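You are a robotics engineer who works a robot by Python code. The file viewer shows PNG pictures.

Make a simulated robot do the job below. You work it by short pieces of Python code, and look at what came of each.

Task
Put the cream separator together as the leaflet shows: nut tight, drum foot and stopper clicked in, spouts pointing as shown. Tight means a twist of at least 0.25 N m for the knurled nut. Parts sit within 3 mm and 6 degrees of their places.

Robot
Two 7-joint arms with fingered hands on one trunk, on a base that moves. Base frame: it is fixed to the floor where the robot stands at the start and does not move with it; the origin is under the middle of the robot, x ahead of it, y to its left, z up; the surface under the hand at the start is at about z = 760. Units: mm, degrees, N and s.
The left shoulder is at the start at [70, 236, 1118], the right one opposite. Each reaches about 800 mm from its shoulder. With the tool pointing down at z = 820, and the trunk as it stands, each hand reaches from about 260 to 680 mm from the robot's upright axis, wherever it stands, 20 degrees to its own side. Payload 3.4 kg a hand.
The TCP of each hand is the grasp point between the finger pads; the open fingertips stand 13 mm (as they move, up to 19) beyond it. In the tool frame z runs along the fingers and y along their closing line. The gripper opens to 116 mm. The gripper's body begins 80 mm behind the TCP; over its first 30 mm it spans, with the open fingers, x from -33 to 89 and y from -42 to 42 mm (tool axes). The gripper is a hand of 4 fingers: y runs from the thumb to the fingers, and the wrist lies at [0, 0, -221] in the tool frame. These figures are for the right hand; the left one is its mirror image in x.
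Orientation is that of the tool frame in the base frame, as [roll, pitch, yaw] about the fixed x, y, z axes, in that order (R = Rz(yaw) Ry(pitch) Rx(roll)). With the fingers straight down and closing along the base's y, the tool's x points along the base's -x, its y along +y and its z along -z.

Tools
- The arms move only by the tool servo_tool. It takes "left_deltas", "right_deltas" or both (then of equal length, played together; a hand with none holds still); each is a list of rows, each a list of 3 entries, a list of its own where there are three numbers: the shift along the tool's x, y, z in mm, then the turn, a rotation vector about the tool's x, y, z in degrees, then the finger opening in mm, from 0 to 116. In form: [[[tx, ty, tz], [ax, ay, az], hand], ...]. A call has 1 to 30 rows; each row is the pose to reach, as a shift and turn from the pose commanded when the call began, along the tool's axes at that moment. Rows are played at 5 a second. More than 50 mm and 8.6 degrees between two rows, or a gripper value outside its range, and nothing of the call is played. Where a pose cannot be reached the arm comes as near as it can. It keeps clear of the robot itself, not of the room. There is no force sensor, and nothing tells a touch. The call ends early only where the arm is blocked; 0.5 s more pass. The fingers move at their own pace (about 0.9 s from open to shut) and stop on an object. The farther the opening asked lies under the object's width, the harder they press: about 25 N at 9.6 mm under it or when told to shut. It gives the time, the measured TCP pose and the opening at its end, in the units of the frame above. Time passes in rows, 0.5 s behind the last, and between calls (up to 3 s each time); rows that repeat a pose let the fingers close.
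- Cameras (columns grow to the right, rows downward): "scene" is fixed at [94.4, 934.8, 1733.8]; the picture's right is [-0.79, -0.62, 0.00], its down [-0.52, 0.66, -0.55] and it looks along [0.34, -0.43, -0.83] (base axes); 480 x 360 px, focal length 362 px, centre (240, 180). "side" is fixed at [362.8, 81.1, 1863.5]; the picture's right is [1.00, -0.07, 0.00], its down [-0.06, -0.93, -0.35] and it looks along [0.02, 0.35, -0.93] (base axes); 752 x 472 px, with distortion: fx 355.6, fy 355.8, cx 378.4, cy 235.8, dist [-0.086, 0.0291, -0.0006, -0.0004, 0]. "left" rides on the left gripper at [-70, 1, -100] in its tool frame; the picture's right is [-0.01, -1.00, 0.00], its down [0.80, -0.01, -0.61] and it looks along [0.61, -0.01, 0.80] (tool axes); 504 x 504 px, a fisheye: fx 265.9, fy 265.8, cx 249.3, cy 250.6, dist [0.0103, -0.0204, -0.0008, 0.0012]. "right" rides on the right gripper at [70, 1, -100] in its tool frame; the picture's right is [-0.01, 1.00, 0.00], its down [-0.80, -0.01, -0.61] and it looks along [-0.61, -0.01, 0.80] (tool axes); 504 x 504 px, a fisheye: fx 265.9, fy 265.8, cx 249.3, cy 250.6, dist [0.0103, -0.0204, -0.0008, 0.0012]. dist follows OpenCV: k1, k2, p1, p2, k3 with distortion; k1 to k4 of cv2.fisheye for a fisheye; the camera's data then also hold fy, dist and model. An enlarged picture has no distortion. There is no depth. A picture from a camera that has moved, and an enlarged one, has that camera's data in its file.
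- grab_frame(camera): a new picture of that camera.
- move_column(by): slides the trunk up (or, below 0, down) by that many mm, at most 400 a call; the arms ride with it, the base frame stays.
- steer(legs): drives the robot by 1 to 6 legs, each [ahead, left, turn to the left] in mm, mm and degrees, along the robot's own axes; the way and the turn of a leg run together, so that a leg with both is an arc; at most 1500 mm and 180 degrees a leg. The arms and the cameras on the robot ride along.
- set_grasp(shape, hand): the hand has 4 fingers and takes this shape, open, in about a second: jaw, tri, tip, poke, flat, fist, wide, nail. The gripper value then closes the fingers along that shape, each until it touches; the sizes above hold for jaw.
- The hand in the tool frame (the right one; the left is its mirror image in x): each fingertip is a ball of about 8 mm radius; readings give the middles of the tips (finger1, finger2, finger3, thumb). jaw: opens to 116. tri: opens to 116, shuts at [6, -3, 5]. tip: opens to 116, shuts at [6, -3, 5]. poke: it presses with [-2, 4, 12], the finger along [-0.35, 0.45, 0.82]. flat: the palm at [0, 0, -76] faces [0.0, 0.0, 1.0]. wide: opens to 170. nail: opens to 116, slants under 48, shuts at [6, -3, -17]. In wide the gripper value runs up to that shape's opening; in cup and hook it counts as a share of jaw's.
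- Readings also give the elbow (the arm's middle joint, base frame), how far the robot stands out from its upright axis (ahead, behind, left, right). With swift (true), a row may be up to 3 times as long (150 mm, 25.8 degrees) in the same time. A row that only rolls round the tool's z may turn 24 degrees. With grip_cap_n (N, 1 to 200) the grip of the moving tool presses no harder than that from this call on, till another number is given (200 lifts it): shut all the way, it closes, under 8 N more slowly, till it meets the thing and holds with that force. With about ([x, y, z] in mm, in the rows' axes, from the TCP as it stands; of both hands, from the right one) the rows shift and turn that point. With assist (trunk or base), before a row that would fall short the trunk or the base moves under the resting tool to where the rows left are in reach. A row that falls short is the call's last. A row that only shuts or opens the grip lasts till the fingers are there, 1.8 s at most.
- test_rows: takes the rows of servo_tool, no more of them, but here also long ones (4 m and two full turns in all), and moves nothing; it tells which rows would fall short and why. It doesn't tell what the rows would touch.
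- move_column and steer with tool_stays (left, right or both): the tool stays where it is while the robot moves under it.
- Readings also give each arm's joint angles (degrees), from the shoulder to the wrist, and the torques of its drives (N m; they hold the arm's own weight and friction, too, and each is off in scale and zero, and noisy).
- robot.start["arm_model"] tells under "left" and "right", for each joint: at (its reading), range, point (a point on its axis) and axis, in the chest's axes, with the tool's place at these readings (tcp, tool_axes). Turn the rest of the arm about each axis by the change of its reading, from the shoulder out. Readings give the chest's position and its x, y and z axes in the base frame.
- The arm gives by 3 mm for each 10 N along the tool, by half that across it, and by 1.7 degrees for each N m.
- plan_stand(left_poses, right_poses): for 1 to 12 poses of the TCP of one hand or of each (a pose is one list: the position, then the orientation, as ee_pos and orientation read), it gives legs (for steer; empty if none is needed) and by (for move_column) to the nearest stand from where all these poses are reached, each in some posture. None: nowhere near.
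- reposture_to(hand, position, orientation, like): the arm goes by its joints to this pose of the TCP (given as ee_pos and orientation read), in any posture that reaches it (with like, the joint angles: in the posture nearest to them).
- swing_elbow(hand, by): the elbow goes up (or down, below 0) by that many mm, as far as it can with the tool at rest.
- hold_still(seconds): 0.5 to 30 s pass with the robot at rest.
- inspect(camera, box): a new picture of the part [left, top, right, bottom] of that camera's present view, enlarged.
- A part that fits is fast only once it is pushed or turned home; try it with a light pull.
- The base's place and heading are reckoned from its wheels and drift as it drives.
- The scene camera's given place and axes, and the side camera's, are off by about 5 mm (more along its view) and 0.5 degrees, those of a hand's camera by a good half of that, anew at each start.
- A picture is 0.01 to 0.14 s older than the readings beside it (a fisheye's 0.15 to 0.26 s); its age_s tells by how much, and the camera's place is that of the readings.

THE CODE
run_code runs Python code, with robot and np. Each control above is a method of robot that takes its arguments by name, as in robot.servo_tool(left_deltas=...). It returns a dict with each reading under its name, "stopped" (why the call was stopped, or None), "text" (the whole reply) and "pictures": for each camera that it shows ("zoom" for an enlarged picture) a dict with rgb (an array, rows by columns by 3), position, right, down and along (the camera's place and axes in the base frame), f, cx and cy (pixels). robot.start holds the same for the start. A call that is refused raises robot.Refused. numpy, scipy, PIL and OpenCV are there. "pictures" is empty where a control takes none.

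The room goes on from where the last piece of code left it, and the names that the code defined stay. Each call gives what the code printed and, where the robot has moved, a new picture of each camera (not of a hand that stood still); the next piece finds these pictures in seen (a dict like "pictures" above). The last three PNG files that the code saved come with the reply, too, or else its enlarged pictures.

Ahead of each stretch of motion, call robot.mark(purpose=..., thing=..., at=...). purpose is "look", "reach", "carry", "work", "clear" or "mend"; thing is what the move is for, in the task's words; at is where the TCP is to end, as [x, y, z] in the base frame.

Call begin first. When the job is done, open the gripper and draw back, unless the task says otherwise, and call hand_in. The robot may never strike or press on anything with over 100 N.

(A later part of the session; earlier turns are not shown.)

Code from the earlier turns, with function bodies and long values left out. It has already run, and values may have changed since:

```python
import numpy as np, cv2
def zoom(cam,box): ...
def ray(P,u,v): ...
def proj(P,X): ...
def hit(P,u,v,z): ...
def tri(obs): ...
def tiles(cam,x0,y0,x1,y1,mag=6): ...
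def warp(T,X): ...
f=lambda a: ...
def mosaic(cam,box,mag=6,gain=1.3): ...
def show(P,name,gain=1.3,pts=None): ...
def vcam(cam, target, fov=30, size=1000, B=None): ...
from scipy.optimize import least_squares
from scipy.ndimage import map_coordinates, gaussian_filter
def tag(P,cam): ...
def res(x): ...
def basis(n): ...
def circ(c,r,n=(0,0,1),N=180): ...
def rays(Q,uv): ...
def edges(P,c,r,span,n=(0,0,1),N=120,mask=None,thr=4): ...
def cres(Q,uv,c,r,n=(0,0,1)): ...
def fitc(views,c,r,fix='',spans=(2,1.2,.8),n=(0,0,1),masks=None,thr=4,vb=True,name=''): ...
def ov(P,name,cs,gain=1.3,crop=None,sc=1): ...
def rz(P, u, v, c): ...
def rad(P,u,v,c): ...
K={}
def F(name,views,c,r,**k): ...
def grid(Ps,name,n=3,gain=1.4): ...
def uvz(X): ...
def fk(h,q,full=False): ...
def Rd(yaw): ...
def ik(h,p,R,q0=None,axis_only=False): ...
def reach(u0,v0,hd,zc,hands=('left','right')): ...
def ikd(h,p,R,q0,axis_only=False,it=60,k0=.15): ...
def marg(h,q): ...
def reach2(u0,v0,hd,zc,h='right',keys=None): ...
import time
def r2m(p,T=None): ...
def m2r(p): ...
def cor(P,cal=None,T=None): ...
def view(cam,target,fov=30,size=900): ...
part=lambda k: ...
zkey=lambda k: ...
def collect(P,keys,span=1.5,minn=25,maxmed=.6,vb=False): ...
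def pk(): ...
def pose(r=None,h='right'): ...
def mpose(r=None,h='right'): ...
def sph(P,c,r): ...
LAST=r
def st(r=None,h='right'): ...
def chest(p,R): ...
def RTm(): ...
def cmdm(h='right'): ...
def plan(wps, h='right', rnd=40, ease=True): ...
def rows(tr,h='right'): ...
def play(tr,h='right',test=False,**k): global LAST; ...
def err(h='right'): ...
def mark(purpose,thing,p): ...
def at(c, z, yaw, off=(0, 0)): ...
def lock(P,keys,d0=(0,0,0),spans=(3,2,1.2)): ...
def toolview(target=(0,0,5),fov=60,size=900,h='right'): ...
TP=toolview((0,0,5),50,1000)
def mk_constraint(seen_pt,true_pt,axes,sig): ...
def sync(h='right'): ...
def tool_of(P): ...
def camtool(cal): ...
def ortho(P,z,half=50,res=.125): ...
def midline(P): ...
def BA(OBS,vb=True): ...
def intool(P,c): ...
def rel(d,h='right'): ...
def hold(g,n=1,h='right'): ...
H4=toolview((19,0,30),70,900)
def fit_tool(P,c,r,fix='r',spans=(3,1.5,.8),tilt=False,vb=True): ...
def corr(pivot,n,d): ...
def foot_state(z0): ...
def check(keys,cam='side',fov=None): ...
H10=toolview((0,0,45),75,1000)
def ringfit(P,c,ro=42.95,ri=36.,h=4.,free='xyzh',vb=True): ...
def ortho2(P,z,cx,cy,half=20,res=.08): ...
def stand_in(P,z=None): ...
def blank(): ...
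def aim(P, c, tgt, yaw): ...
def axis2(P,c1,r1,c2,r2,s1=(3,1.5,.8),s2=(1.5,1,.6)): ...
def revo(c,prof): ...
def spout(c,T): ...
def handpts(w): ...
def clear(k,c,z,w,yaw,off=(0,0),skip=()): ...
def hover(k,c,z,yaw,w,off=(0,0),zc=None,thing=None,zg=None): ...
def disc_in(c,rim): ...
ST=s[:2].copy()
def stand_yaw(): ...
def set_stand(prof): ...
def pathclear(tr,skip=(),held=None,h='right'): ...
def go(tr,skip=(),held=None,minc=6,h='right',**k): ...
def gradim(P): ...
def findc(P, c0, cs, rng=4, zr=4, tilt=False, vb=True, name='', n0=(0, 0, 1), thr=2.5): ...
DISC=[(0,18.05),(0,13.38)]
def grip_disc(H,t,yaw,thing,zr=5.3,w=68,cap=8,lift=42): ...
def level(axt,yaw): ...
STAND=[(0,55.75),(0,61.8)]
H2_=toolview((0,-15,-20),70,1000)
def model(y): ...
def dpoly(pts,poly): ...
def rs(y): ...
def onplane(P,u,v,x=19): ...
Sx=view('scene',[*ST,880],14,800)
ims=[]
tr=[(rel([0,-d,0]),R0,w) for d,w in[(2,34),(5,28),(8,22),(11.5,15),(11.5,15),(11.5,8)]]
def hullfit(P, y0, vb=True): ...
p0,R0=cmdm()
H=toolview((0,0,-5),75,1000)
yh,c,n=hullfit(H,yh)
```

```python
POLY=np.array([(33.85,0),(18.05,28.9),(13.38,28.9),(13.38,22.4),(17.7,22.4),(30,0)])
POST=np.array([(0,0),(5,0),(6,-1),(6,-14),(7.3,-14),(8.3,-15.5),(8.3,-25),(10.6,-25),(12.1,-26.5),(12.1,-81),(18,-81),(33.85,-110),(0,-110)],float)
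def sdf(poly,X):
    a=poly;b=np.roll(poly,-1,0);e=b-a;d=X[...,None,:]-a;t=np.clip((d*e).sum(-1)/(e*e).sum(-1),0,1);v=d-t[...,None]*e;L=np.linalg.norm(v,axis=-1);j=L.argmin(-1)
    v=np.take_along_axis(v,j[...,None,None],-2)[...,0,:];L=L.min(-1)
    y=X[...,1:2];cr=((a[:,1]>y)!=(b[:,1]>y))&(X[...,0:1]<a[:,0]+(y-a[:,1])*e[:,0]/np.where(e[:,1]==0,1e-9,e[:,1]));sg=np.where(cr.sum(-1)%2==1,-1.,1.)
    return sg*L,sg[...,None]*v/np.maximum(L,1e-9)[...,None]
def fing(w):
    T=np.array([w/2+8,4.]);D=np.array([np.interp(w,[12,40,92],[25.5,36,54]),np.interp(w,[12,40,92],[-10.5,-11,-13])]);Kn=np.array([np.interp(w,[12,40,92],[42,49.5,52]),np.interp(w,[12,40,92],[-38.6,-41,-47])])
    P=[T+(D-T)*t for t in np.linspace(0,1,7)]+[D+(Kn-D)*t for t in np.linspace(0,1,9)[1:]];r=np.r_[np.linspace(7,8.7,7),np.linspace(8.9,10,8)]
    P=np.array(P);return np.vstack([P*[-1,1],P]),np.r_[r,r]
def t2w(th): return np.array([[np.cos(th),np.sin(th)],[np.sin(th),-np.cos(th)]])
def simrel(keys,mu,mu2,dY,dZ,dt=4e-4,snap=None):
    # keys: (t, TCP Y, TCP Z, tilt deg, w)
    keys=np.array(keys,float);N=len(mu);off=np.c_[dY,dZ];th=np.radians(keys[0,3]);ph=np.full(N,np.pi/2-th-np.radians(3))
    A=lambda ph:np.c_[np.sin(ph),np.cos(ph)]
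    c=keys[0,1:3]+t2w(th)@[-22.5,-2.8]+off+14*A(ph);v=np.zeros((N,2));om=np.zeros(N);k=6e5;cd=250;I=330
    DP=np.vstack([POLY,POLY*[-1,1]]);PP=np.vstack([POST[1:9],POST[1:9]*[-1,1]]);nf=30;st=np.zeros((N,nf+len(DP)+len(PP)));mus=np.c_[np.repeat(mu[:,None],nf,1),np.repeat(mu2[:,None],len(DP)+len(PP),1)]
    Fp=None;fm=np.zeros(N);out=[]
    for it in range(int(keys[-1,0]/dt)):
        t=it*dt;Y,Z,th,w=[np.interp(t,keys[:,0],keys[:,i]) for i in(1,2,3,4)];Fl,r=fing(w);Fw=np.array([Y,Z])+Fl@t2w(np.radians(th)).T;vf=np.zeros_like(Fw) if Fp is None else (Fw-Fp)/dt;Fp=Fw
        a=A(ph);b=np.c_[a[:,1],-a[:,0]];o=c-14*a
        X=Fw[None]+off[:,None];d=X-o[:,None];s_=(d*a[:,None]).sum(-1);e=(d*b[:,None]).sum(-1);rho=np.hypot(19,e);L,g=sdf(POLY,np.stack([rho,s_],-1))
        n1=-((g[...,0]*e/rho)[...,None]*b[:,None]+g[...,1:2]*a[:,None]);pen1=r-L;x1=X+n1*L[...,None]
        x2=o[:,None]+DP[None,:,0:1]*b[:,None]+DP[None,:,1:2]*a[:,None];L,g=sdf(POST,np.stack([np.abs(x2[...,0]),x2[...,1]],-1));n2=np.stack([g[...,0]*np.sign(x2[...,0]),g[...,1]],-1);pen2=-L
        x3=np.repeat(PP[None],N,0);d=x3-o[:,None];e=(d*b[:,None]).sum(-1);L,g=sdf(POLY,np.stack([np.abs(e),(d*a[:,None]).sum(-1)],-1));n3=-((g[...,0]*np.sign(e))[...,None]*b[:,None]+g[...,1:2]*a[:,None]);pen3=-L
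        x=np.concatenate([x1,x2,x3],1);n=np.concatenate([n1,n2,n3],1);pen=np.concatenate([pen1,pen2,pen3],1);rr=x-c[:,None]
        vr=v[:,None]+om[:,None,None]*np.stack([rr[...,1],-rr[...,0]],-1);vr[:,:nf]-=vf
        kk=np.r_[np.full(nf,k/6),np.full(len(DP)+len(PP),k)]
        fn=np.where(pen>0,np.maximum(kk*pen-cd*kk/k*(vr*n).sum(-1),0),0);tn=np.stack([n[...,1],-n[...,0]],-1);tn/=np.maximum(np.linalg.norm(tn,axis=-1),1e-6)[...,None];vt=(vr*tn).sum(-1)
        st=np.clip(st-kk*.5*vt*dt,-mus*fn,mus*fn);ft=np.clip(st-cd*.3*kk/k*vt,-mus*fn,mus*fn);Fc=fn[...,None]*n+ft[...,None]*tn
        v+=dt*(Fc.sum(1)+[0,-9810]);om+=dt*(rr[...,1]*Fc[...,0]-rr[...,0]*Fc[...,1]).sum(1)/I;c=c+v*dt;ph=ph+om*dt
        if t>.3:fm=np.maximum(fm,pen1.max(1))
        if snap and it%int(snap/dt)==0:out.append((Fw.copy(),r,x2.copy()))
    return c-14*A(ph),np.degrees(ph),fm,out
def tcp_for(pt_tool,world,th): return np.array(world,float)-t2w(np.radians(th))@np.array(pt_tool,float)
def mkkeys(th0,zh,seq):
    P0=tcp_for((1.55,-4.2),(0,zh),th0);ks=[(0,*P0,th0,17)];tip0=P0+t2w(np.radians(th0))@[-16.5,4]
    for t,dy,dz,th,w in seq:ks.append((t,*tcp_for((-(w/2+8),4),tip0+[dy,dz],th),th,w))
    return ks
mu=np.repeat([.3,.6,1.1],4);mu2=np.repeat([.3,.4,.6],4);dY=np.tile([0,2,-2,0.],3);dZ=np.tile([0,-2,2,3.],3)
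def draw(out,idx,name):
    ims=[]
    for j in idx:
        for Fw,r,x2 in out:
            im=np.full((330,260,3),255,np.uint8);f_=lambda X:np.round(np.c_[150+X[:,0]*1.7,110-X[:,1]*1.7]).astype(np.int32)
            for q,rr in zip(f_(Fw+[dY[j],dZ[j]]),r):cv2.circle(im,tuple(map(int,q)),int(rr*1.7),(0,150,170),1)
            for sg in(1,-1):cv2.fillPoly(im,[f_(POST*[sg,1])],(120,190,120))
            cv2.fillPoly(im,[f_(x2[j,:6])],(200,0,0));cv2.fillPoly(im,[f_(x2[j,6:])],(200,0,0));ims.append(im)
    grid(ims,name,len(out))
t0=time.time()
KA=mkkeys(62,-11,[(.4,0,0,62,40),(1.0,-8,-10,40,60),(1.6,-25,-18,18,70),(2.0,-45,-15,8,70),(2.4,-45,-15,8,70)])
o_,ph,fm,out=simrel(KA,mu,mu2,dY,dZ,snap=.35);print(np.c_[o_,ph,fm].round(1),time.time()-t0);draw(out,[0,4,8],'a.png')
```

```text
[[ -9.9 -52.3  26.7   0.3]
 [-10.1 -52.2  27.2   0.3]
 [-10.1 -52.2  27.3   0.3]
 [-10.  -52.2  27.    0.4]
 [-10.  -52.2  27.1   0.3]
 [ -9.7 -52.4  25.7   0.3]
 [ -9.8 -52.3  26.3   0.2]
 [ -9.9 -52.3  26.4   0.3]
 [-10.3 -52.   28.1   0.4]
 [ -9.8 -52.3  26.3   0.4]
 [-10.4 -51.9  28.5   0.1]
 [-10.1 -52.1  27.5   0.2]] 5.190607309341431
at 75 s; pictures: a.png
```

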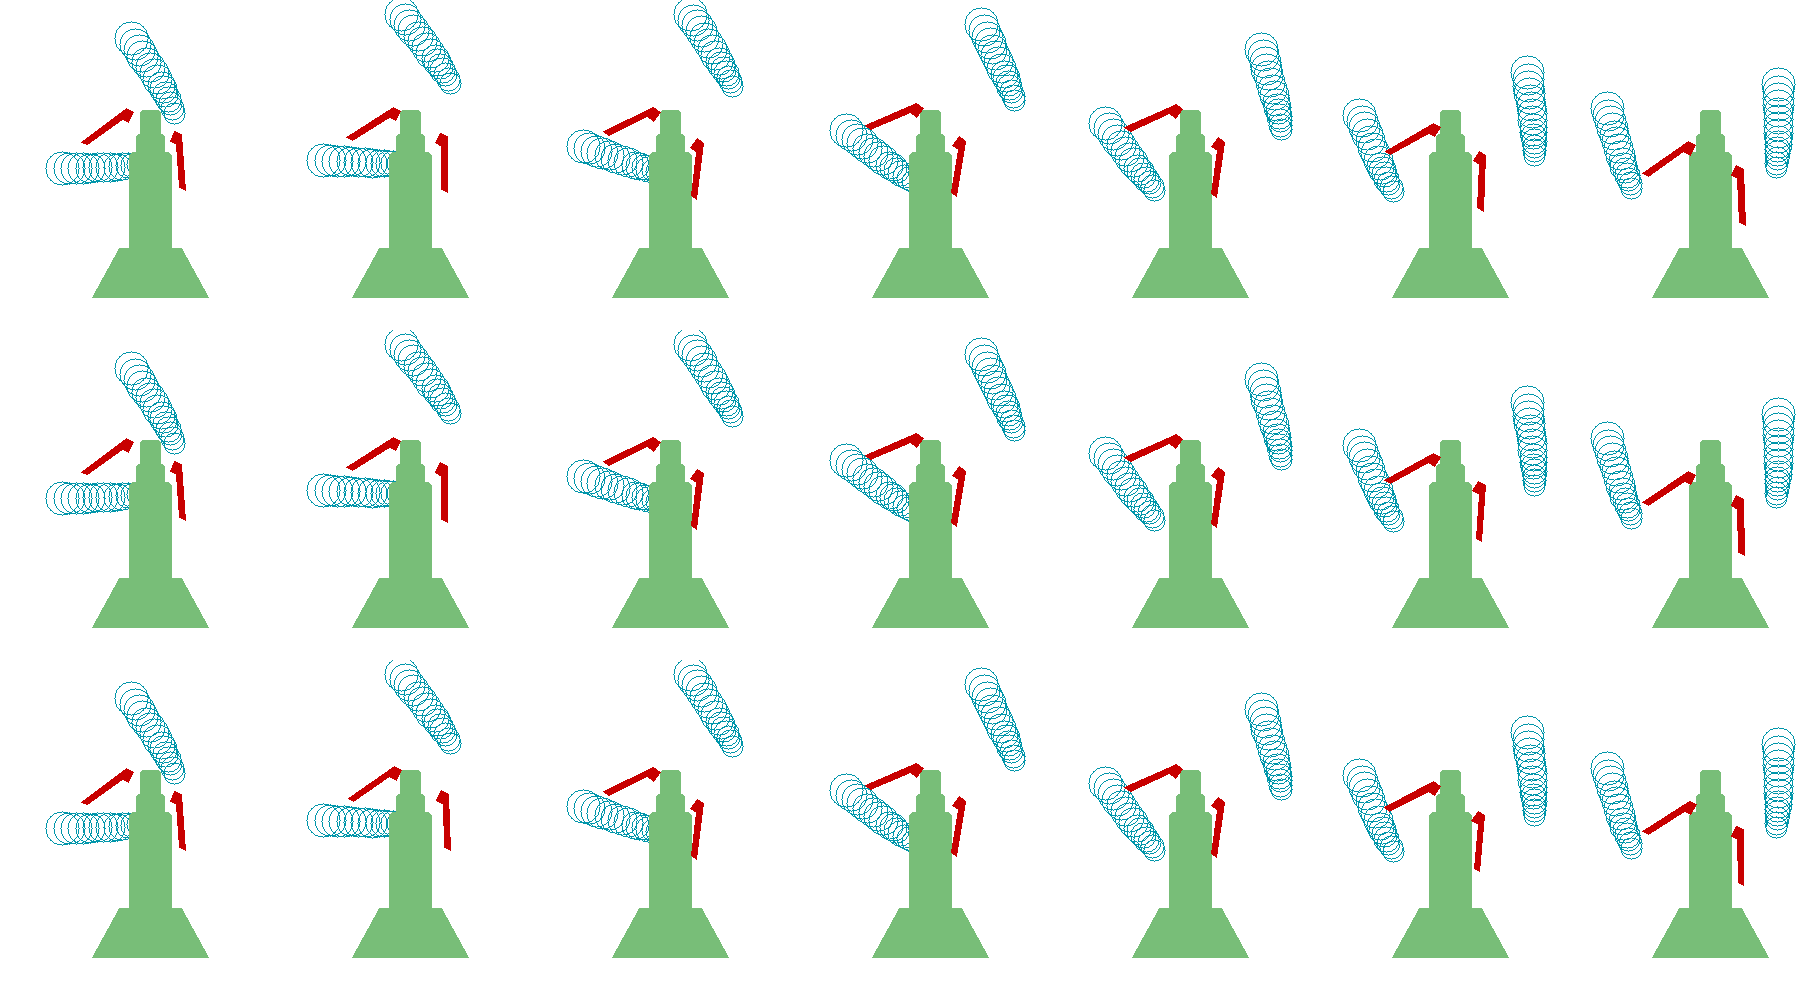

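```python
dY=np.tile([0,1,-1,0.],3);dZ=np.tile([0,-2,2,3.],3)
KA=mkkeys(83,-38,[(.4,0,0,83,36),(1.0,-4,-8,60,55),(1.6,-14,-17,37,70),(2.2,-30,-22,15,76),(2.6,-48,-18,4,80),(3.0,-48,-18,4,80)])
o_,ph,fm,out=simrel(KA,mu,mu2,dY,dZ,snap=.45);print(np.c_[o_,ph,fm].round(1));draw(out,[0,4,8],'a.png');print(np.round(KA,1))
```

```text
[[-2.00e-01 -1.03e+02 -7.00e-01  9.00e-01]
 [-3.00e-01 -1.03e+02 -1.00e+00  1.00e+00]
 [-9.70e+00 -5.24e+01  2.58e+01  7.00e-01]
 [-1.00e-01 -1.03e+02 -5.00e-01  8.00e-01]
 [-1.03e+01 -5.20e+01  2.83e+01  1.30e+00]
 [-9.60e+00 -5.25e+01  2.54e+01  1.50e+00]
 [-9.90e+00 -5.23e+01  2.65e+01  1.00e+00]
 [-1.01e+01 -5.22e+01  2.72e+01  2.00e+00]
 [-1.02e+01 -5.21e+01  2.78e+01  4.10e+00]
 [-1.03e+01 -5.20e+01  2.81e+01  9.00e-01]
 [-1.01e+01 -5.21e+01  2.73e+01  3.70e+00]
 [-1.01e+01 -5.21e+01  2.74e+01  4.50e+00]]
[[  0.    4.  -40.1  83.   17. ]
 [  0.4   5.1 -30.6  83.   36. ]
 [  1.   16.2 -32.2  60.   55. ]
 [  1.6  23.9 -44.8  37.   70. ]
 [  2.2  19.3 -63.1  15.   76. ]
 [  2.6   5.5 -67.6   4.   80. ]
 [  3.    5.5 -67.6   4.   80. ]]
at 75 s; pictures: a.png
```

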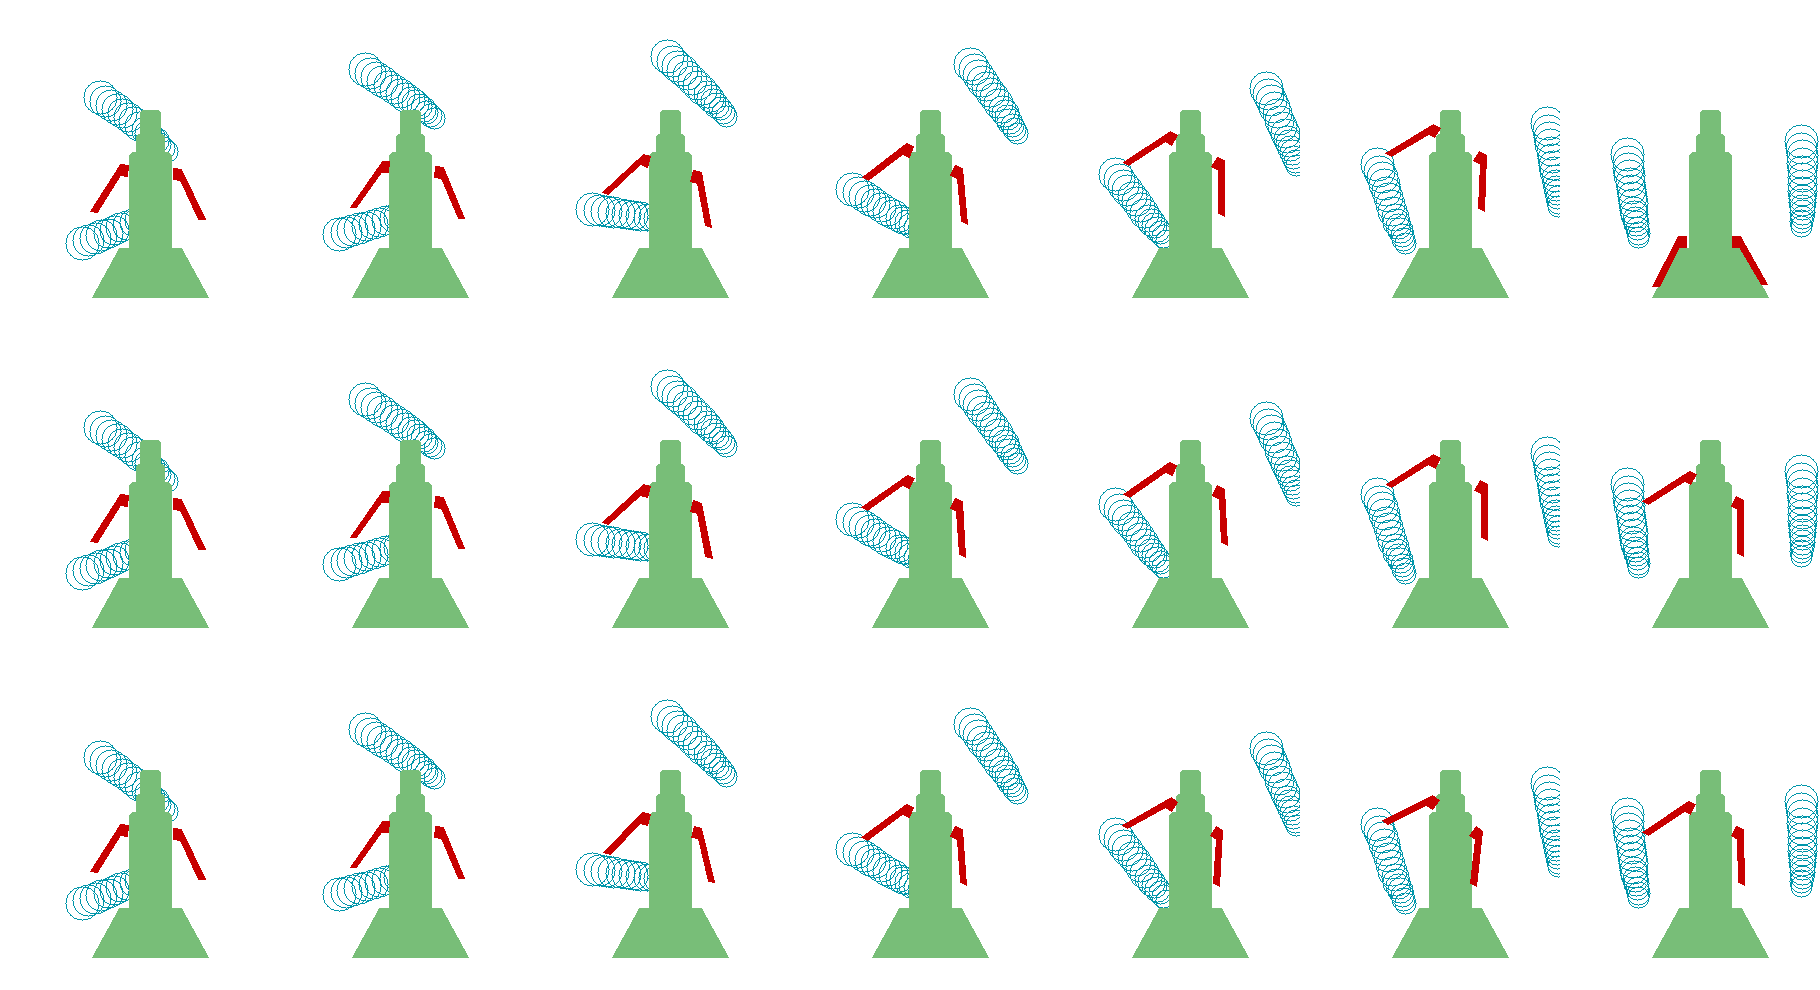

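```python
def handclear(K_):
    K_=np.array(K_);m=[99,99,99]
    for t in np.linspace(0,K_[-1,0],40):
        Y,Z,th,w=[np.interp(t,K_[:,0],K_[:,i]) for i in(1,2,3,4)];Fl,r=fing(w);Fl=np.vstack([Fl,[[-38,-61],[38,-61],[-27,-81],[27,-81],[-30,-100]]]);r=np.r_[r+np.r_[np.zeros(14),2,np.zeros(14),2],[12]*5];Fw=np.array([Y,Z])+Fl@t2w(np.radians(th)).T
        rho=np.hypot(19,Fw[:,0]);m[0]=min(m[0],(sdf(POST[[0,9,10,11,12]]*[1,1]+[[0,-81],[0,0],[0,0],[0,0],[0,0]],np.c_[rho,Fw[:,1]])[0]-r).min())
        m[1]=min(m[1],(sdf(np.array([(56,-99.3),(62,-99.3),(62,-140),(56,-140)]),np.c_[rho,Fw[:,1]])[0]-r).min())
        m[2]=min(m[2],(t2w(np.radians(th)).T@(np.array([0,0.])-[Y,Z]))[1]+76)
    return np.round(m,1)
C_={'a':mkkeys(83,-42,[(.3,0,0,83,30),(.9,-14,-2,62,45),(1.5,-28,-4,41,62),(2.1,-46,-2,25,76),(2.5,-46,-2,25,76)]),
'b':mkkeys(83,-46,[(.3,0,0,83,30),(.8,-10,-4,65,45),(1.4,-26,-6,42,62),(2.0,-46,-4,25,76),(2.4,-46,-4,25,76)]),
'c':mkkeys(83,-46,[(.3,0,0,83,30),(.8,-20,0,68,45),(1.4,-48,0,50,62),(1.8,-48,0,50,62)]),
'd':mkkeys(83,-42,[(.3,0,0,83,30),(.8,-12,-8,65,45),(1.4,-26,-14,45,62),(2.0,-48,-12,30,76),(2.4,-48,-12,30,76)])}
for k,KA in C_.items():
    o_,ph,fm,out=simrel(KA,mu,mu2,dY,dZ,snap=.35);print(k,handclear(KA),o_[:,1].round(),fm.round(1))
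    if k=='d':draw(out,[4,8],'a.png')
```

```text
a [ 2.   8.6 39.9] [-66. -66. -58. -63. -66. -66. -66. -54. -66. -66. -58. -56.] [2.2 2.3 2.1 1.3 2.  2.1 1.8 1.3 1.9 2.  1.6 1.2]
b [-1.2  5.5 34.5] [ -72.  -72. -103.  -69.  -72.  -72. -103.  -69.  -72.  -72.  -72.  -69.] [2.2 2.3 2.1 2.2 2.  2.1 2.  2.  1.9 2.  1.8 1.9]
c [-1.2  5.5 66.2] [-103. -103. -103. -103. -103. -103. -103. -103. -103.  -72. -103. -103.] [1.1 1.1 1.1 1.1 1.  1.  1.1 1.  1.  1.  1.  1. ]
d [ 2.   8.6 37.9] [-103. -103. -103. -103. -103. -103. -103. -103. -103. -103. -103. -103.] [0.9 1.1 0.8 0.9 0.8 1.  0.7 0.8 0.8 1.  0.7 0.8]
at 75 s; pictures: a.png
```

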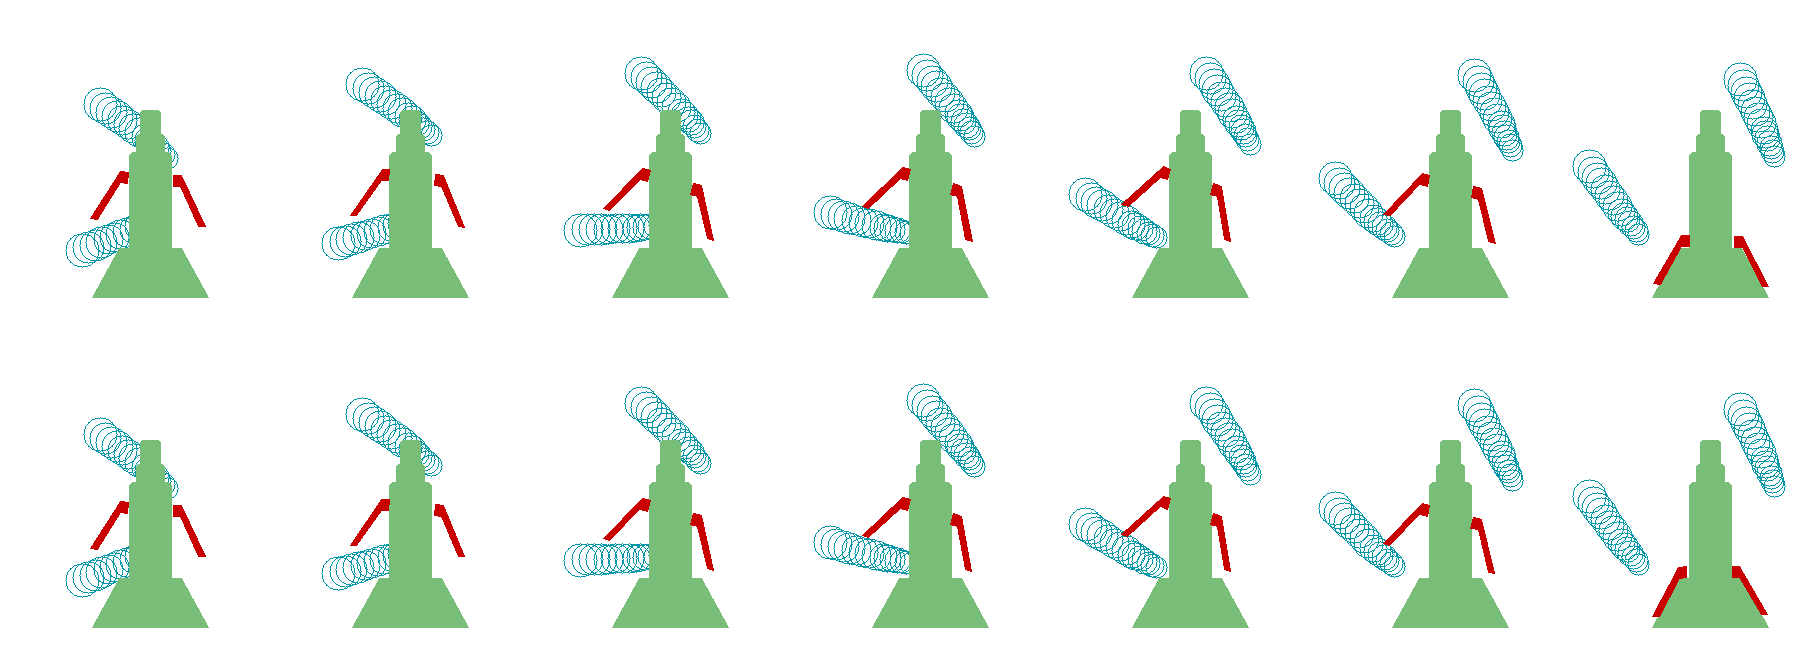

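```python
Xw=Rd(188)[:,0];Yw=Rd(188)[:,1];Zw=np.array([0,0,1.])
def Rth(th):
    t=np.radians(th);return np.c_[Xw,np.cos(t)*Yw+np.sin(t)*Zw,np.sin(t)*Yw-np.cos(t)*Zw]
hole=np.array([.3,1.55,-4.2]);PT=np.r_[ST,1007.5]
p0,R0=cmdm();h0=p0+R0@hole;h1=PT+[0,0,38];tr=[]
for i,f_ in enumerate(np.r_[.05,np.linspace(.16,.95,8),1]):
    th=14.2+(83-14.2)*f_;hh=h0+(h1-h0)*[f_,f_,f_**4]+[0,0,4*np.sin(np.pi*f_)];tr.append((hh-Rth(th)@hole,Rth(th),8.))
tr2=tr+[(PT+[0,0,z]-Rth(83)@hole,Rth(83),8.) for z in(10,-20,-42)]
print(robot.test_rows(right_deltas=rows(tr2))['text'])
for p,R,g in tr[::3]+tr2[-1:]:
    q,e=ikd('right',*chest(p,R),LAST['right_joint angles']);print(q.round(),round(e,1),(p-R[:,2]*221).round())
```

```text
every row is in reach
right fingertips at the last pose, as now bent (base frame): [[255.0, 785.0, 973.0], [292.0, 792.0, 974.0], [292.0, 789.0, 949.0], [256.0, 783.0, 946.0]]
[ 96.  22. -88.  88.  90. -77.  18.] 0.0 [ 292.  697. 1271.]
[ 76.  35. -72. 107.  67. -64.  23.] 0.0 [ 302.  626. 1231.]
[ 56.  42. -65. 117.  43. -41.  27.] 0.0 [ 309.  577. 1156.]
[ 36.  41. -58. 114.  17. -17.  35.] 0.0 [ 311.  560. 1070.]
[ 27.  36. -57. 103.  11.  -7.  32.] 0.0 [311. 560. 990.]
at 75 s; pictures: scene, side
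```

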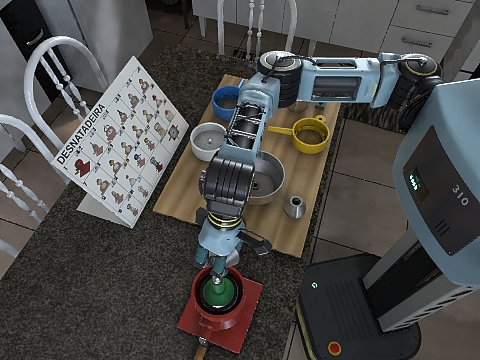

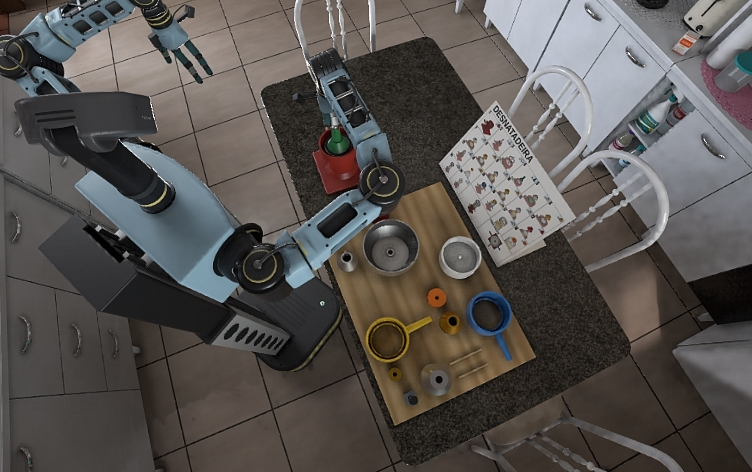

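```python
mark('mend','steel disc',tr2[-1][0]);play(tr);print(r2m(LAST['right_elbow']).round())
H=toolview((0,-20,0),80,1100);yh,c,n=hullfit(H,yh);cs=hullfit.cs
s=findc(H,K['stand_o'],STAND,rng=5,name='stand');cs+=findc.cs
Sx=view('scene',c,12,700);t=findc(Sx,c+28.9*n,DISC,n0=n,zr=2,name='disc top (scene)');c2=findc.cs;s2=findc(Sx,K['stand_o'],STAND,zr=0,name='stand (scene)')
print('hole-stand',(c+25.6*n-s[:3]).round(1))
ov(H,'a.png',cs+[np.r_[s[:2],s[2]+99.3,5],np.r_[s[:2],s[2]+74.3,12.1]]);ov(Sx,'b.png',c2);
```

```text
t 77.9 stop None map [ 280.9  776.6 1043.8] rpy [  97.2   -0.2 -171.8] w 19.6 [[19.2, 8.0, 2.2], [-19.4, 9.6, 2.8], [-19.4, -13.1, 3.4], [17.9, -15.8, 3.5]] q [40.6, 43.8, -62.2, 115.1, 10.6, -16.8, 45.3] chest [-59.6, 369.2, 1215.8]
   meas-cmd [ 0.32 -0.33  0.38] [-0.18  0.16  0.23] rows 10
[ 393.  264. 1060.]
rim centre in tool [ -0.5 -24.2  -2.4] axis in tool [-0.001  0.999 -0.041] map [ 281.2  772.2 1018.6] [-0.006  0.082  0.997] inl 130 138
stand map [278.1 775.3 908.9] in tool [   1.72 -132.64   14.56] tilt [0. 0.] inl 97 / 240 score 2.15
disc top (scene) map [ 282.6  773.3 1048.5] in tool  tilt [-0.4  4.7] inl 113 / 240 score 3.28
stand (scene) map [280.9 772.9 908.2] in tool  tilt [0. 0.] inl 166 / 240 score 3.24
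hole-stand [  3.   -1.  135.2]
at 78 s; pictures: scene, right, side, a.png, b.png
```

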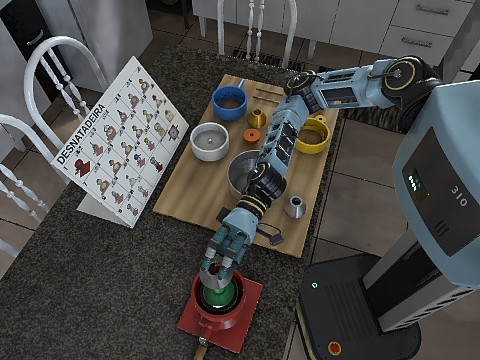

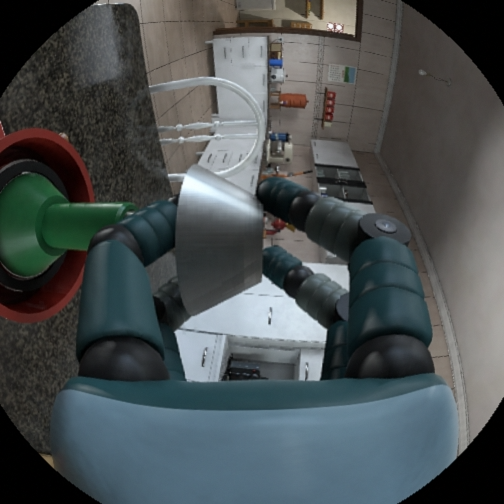

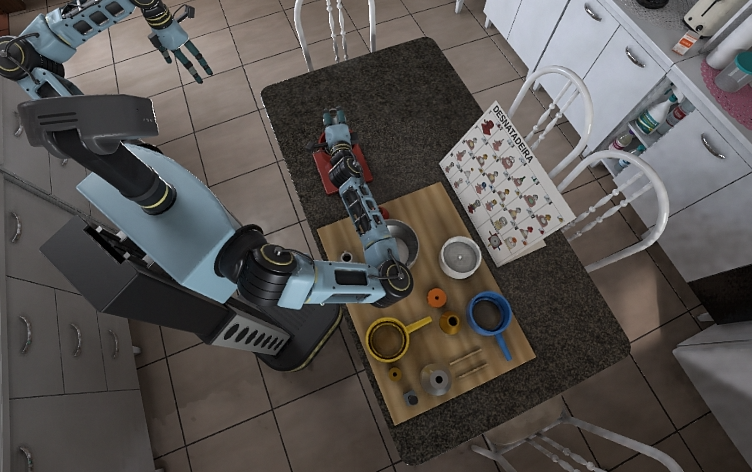

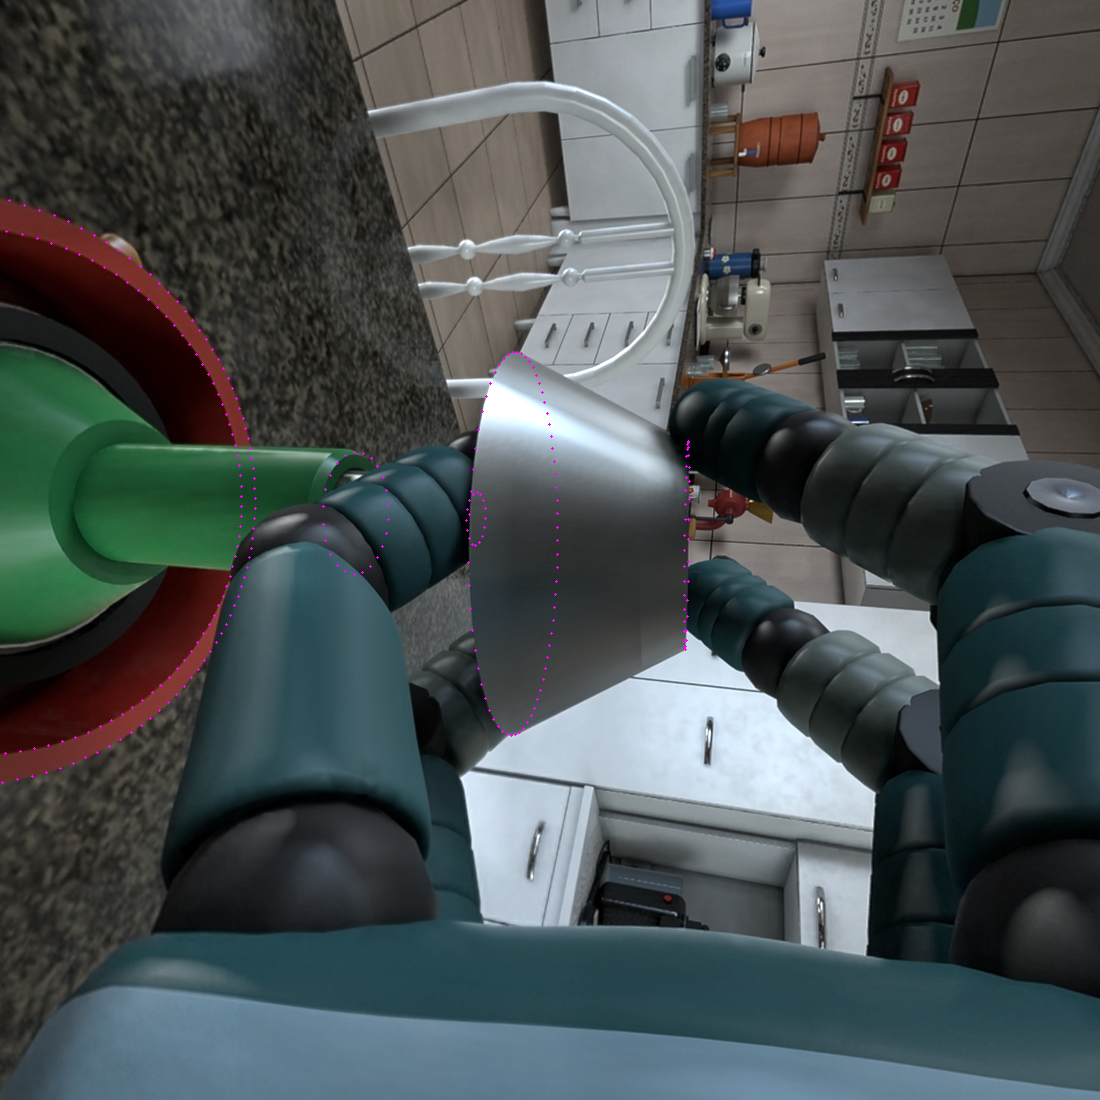

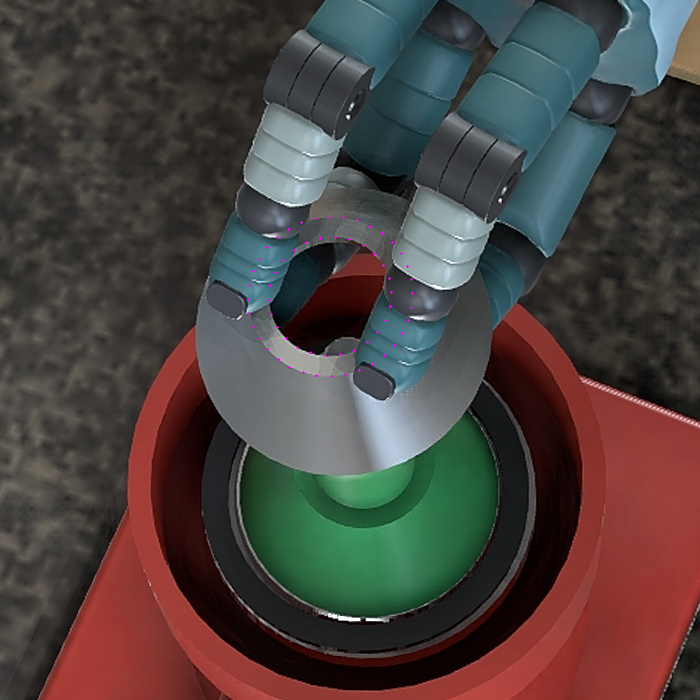

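```python
p0,R0=cmdm();d=np.array([-2.4,.6,0]);mark('mend','steel disc',p0+d-[0,0,77])
play(plan([(p0+d-[0,0,6],None,None,8),(p0+d-[0,0,52],None,None,12)],rnd=0,ease=False))
H=toolview((0,-20,0),80,1100);yh,c,n=hullfit(H,yh);cs=hullfit.cs
H3_=view('right',K['stand_o'],80,1000);s=findc(H3_,K['stand_o'],STAND,rng=5,name='stand');cs+=findc.cs;print('hole-stand',(c+25.6*n-s[:3]).round(1))
Sx=view('scene',c,10,700);zt=908.2+(c+28.9*n-s[:3])[2];t=findc(Sx,np.r_[ST,zt],DISC,n0=n,zr=0,name='disc top (scene)');c2=findc.cs;s2=findc(Sx,K['stand_o'],STAND,zr=0,name='stand (scene)')
grid([ov(H,None,cs,crop=(150,200,850,900)),ov(Sx,None,c2)],'a.png',2)
```

```text
t 79.5 stop None map [278.5 775.6 999.9] rpy [ 9.660e+01  1.000e-01 -1.717e+02] w 17.6 [[18.5, 13.6, 2.9], [-19.5, 14.3, 3.5], [-18.6, -7.6, 1.7], [18.0, -11.9, 1.6]] q [33.0, 40.3, -59.8, 109.3, 4.8, -11.0, 43.5] chest [-61.0, 367.7, 1216.0]
   meas-cmd [ 0.33 -1.95  8.48] [ 0.46 -0.05  0.33] rows 5
rim centre in tool [  2. -22.  -6.] axis in tool [-0.006  0.998 -0.055] map [277.9 766.8 976.7] [-0.005  0.06   0.998] inl 63 89
stand map [279.8 774.2 907.3] in tool [ -0.23 -88.76   8.38] tilt [0. 0.] inl 121 / 240 score 3.06
hole-stand [-2.  -5.8 94.9]
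disc top (scene) map [ 282.2  774.  1008.4] in tool  tilt [-0.3  3.5] inl 128 / 240 score 3.37
stand (scene) map [280.9 772.9 908.2] in tool  tilt [0. 0.] inl 165 / 240 score 3.13
at 80 s; pictures: scene, right, side, a.png
```

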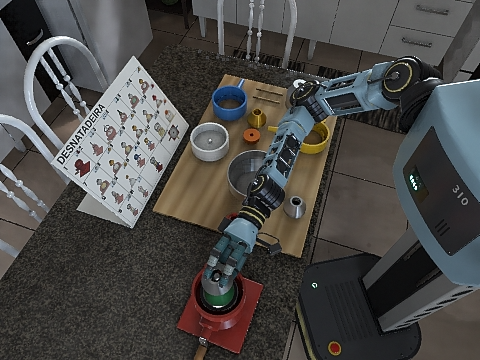

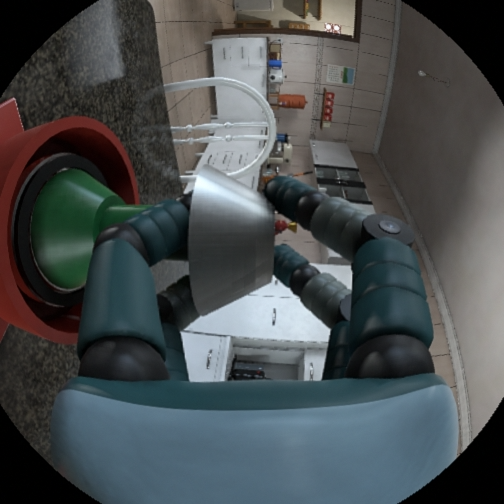

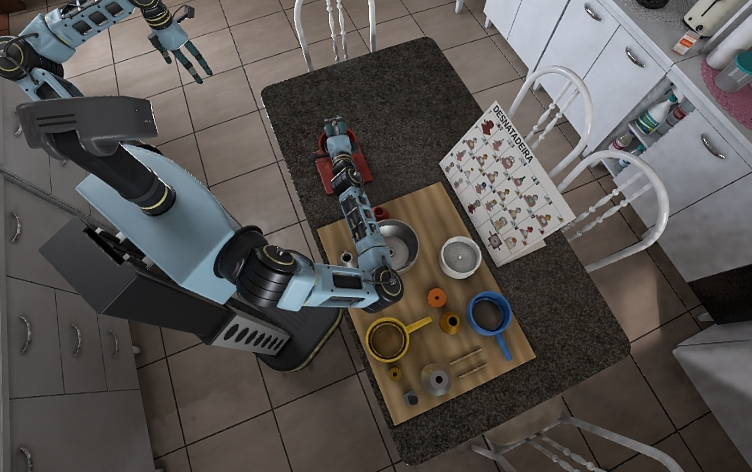

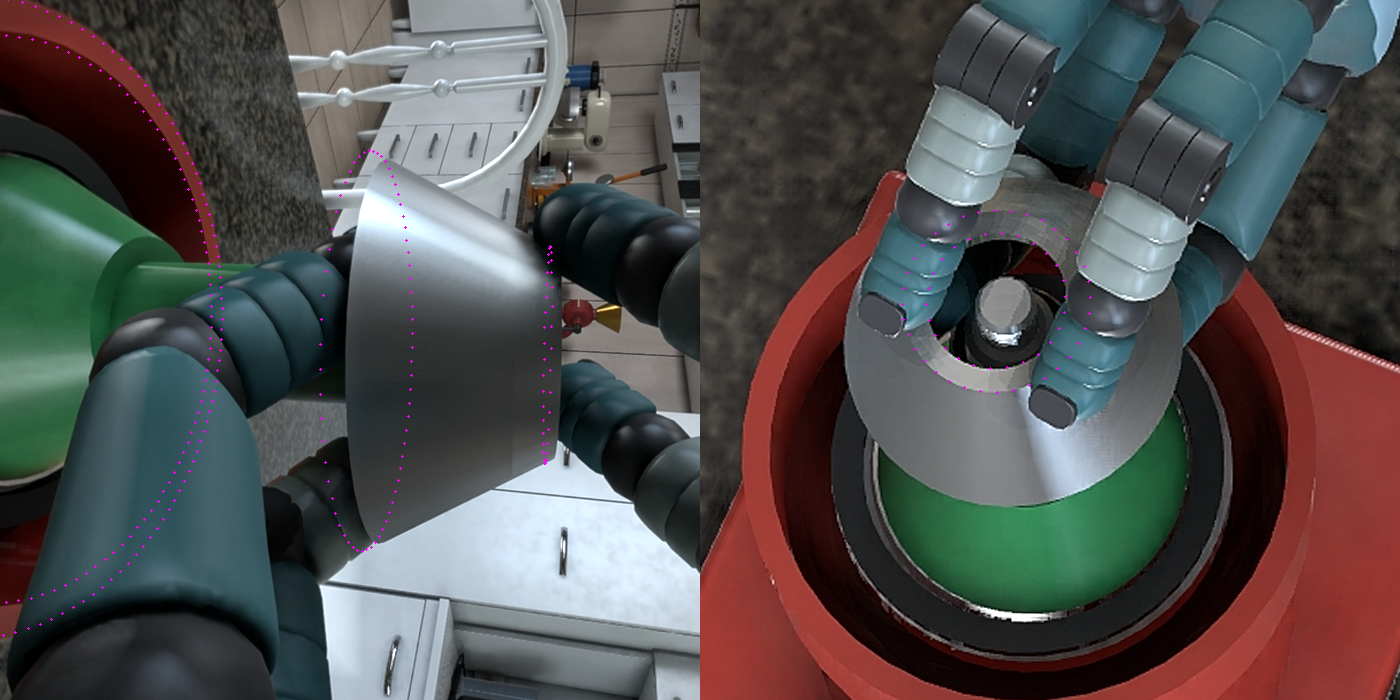

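```python
p0,R0=cmdm();mark('mend','steel disc',p0+[0,0,12])
play(plan([(p0+[0,0,12],None,None,6)],ease=False))
H=toolview((0,-20,0),80,1100);yh,c,n=hullfit(H,[-.5,-24,-2.6,0,2]);cs=hullfit.cs
H3_=view('right',K['stand_o'],80,1000);s=findc(H3_,K['stand_o'],STAND,rng=5,name='stand');cs+=findc.cs;print('hole-stand',(c+25.6*n-s[:3]).round(1))
Sx=view('scene',c,10,700);zt=908.2+(c+28.9*n-s[:3])[2];t=findc(Sx,np.r_[ST,zt],DISC,n0=n,zr=0,name='disc top (scene)');c2=findc.cs;s2=findc(Sx,K['stand_o'],STAND,zr=0,name='stand (scene)')
grid([ov(H,None,cs,crop=(150,200,850,900)),ov(Sx,None,c2)],'a.png',2)
```

```text
t 80.8 stop None map [ 279.4  777.6 1003.3] rpy [  97.2   -0.2 -171.8] w 18.1 [[18.9, 10.7, 3.2], [-18.8, 12.4, 3.3], [-18.9, -10.5, 2.4], [17.9, -13.9, 2.1]] q [34.1, 41.0, -60.3, 110.6, 5.9, -12.6, 43.8] chest [-59.4, 370.7, 1215.5]
   meas-cmd [ 1.24  0.05 -0.12] [-0.18  0.16  0.23] rows 2
rim centre in tool [  2.9 -24.2  -6.9] axis in tool [-0.054  0.998 -0.014] map [276.2 766.8 978.8] [0.041 0.119 0.992] inl 68 91
stand map [278.  773.9 909.6] in tool [ -0.17 -92.08   8.53] tilt [0. 0.] inl 138 / 240 score 3.09
hole-stand [-0.7 -4.1 94.7]
disc top (scene) map [ 283.3  776.1 1009.4] in tool  tilt [2.3 6.9] inl 131 / 240 score 3.43
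stand (scene) map [280.9 772.9 908.3] in tool  tilt [0. 0.] inl 163 / 240 score 3.24
at 81 s; pictures: scene, right, side, a.png
```

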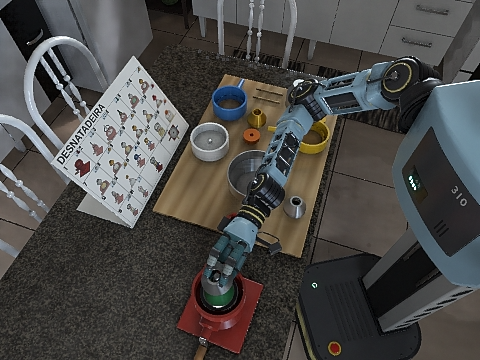

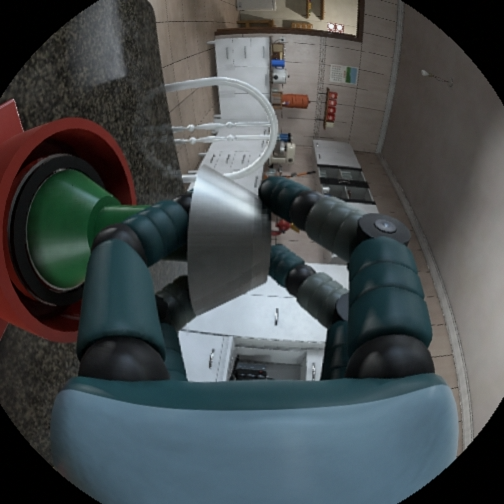

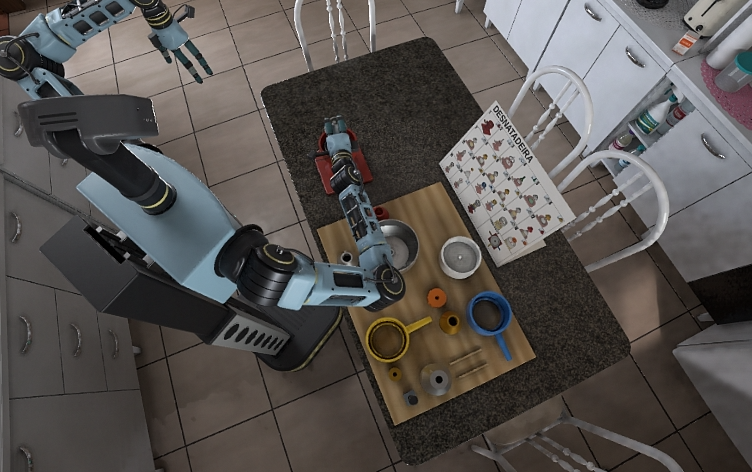

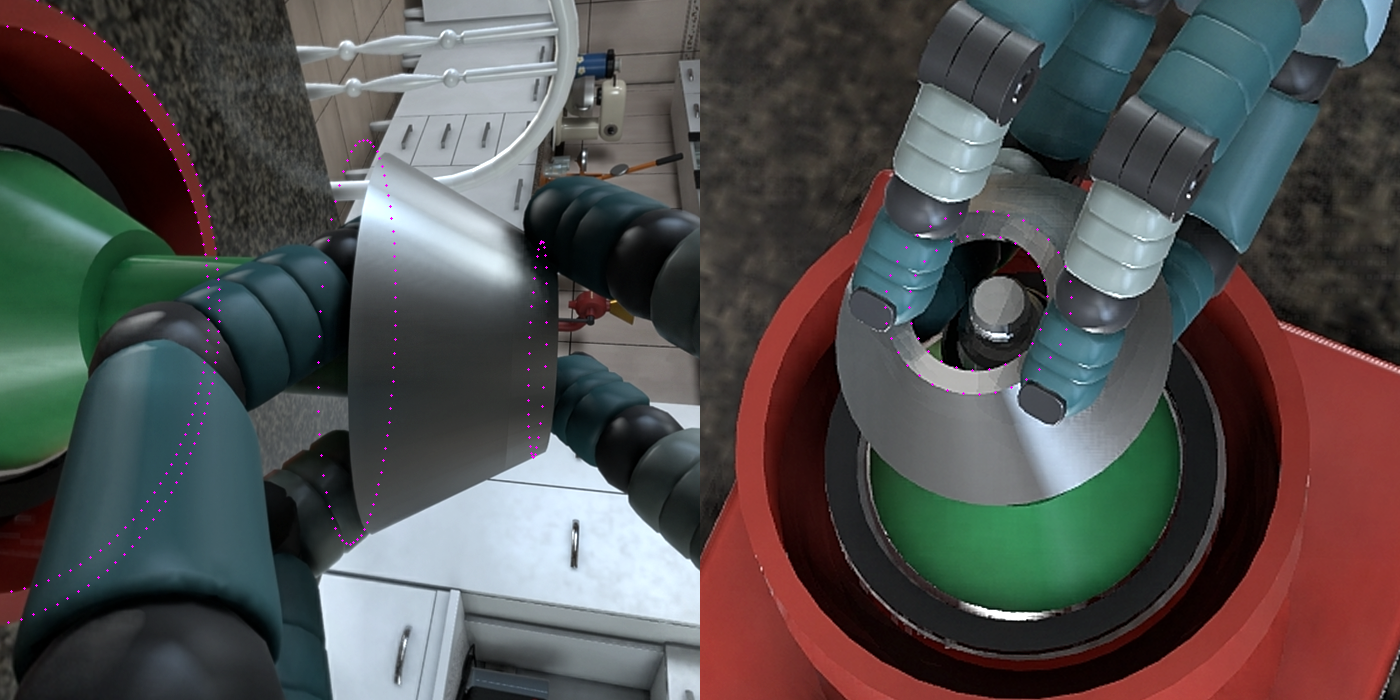

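```python
yh,c,n=hullfit(H,[-.3,-21,-2.6,0,2]);print('hole-stand',(c+25.6*n-s[:3]).round(1))
def tubeclear(K_):
    K_=np.array(K_);m=99
    for t in np.linspace(0,K_[-1,0],60):
        Y,Z,th,w=[np.interp(t,K_[:,0],K_[:,i]) for i in(1,2,3,4)];Fl,r=fing(w);Fw=np.array([Y,Z])+Fl@t2w(np.radians(th)).T
        m=min(m,(sdf(POST,np.c_[np.hypot(19,Fw[:,0]),Fw[:,1]])[0]-r).min())
    return round(m,1)
def keys2(seq):
    ks=[(0,3.0,-4.5,83,17)]
    for t,Y,Z,th,w in seq:ks.append((t,*tcp_for((-(w/2+8),4),(Y,Z),th),th,w))
    return ks
C_={'a':keys2([(.3,3,-19,83,32),(.7,-6,-22,80,40),(1.1,-14,-36,70,50),(1.7,-26,-52,50,62),(2.3,-46,-52,35,74),(2.7,-46,-52,35,74)]),
'b':keys2([(.3,3,-19,83,32),(.6,-8,-23,83,40),(.8,-12,-45,80,45),(1.2,-16,-62,66,50),(1.7,-26,-66,48,62),(2.3,-46,-62,32,74),(2.7,-46,-62,32,74)]),
'c':keys2([(.3,3,-19,83,26),(.7,-9,-23,83,26),(1.3,-11,-50,83,30),(1.8,-14,-64,66,50),(2.3,-26,-68,48,62),(2.8,-46,-62,32,74),(3.2,-46,-62,32,74)]),
'd':keys2([(.3,3,-19,83,21),(.7,-9,-23,83,21),(1.3,-11,-50,83,22),(1.8,-14,-64,66,50),(2.3,-26,-68,48,62),(2.8,-46,-62,32,74),(3.2,-46,-62,32,74)])}
dZ=np.tile([0,-1,1,2.],3)
for k,KA in C_.items():
    o_,ph,fm,out=simrel(KA,mu,mu2,dY,dZ,snap=KA[-1][0]/6.5);print(k,handclear(KA),tubeclear(KA),o_[:,1].round(),fm.round(1))
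    if k in'bd':draw(out,[4,8],k+'.png')
```

```text
rim centre in tool [ -1.1 -22.   -1.6] axis in tool [-0.052  0.999 -0.016] map [279.4 772.8 980.4] [0.039 0.116 0.992] inl 129 132
hole-stand [ 2.3  1.9 96.2]
a [25.6 40.7 63.8] -0.7 [-2.8868e+04 -2.5000e+01 -2.8987e+04 -2.9255e+04 -2.7817e+04 -2.7019e+04
 -2.7377e+04 -2.7815e+04 -2.6000e+01 -2.6000e+01 -2.6000e+01 -2.5325e+04] [0.  0.3 0.  0.  0.  0.  0.  0.  0.3 0.  0.1 0. ]
b [12.3 29.  51.8] -0.7 [-28868.    -52. -28987. -29255. -27817. -27019. -27377. -27815.  -5387.
  -6783.  -5118. -25325.] [0.  0.3 0.  0.  0.  0.  0.  0.  3.7 4.1 3.3 0. ]
c [10.1 19.1 51.8] -0.7 [-3.9455e+04 -3.8612e+04 -3.9442e+04 -3.9935e+04 -3.7448e+04 -3.7927e+04
 -3.7679e+04 -3.9343e+04 -4.0000e+01 -2.8000e+01 -5.2640e+03 -5.7990e+03] [0.  0.  0.1 0.2 0.  0.  0.  0.  7.4 7.7 7.  5.9]
d [10.1 17.2 51.8] -0.7 [-103.  -58.  -52. -103.  -40.  -41.  -40.  -40.  -40.  -58.  -40.  -40.] [4.3 4.2 0.3 4.3 9.  8.9 8.8 8.3 8.7 0.6 8.4 8.4]
at 81 s; pictures: b.png, d.png
```

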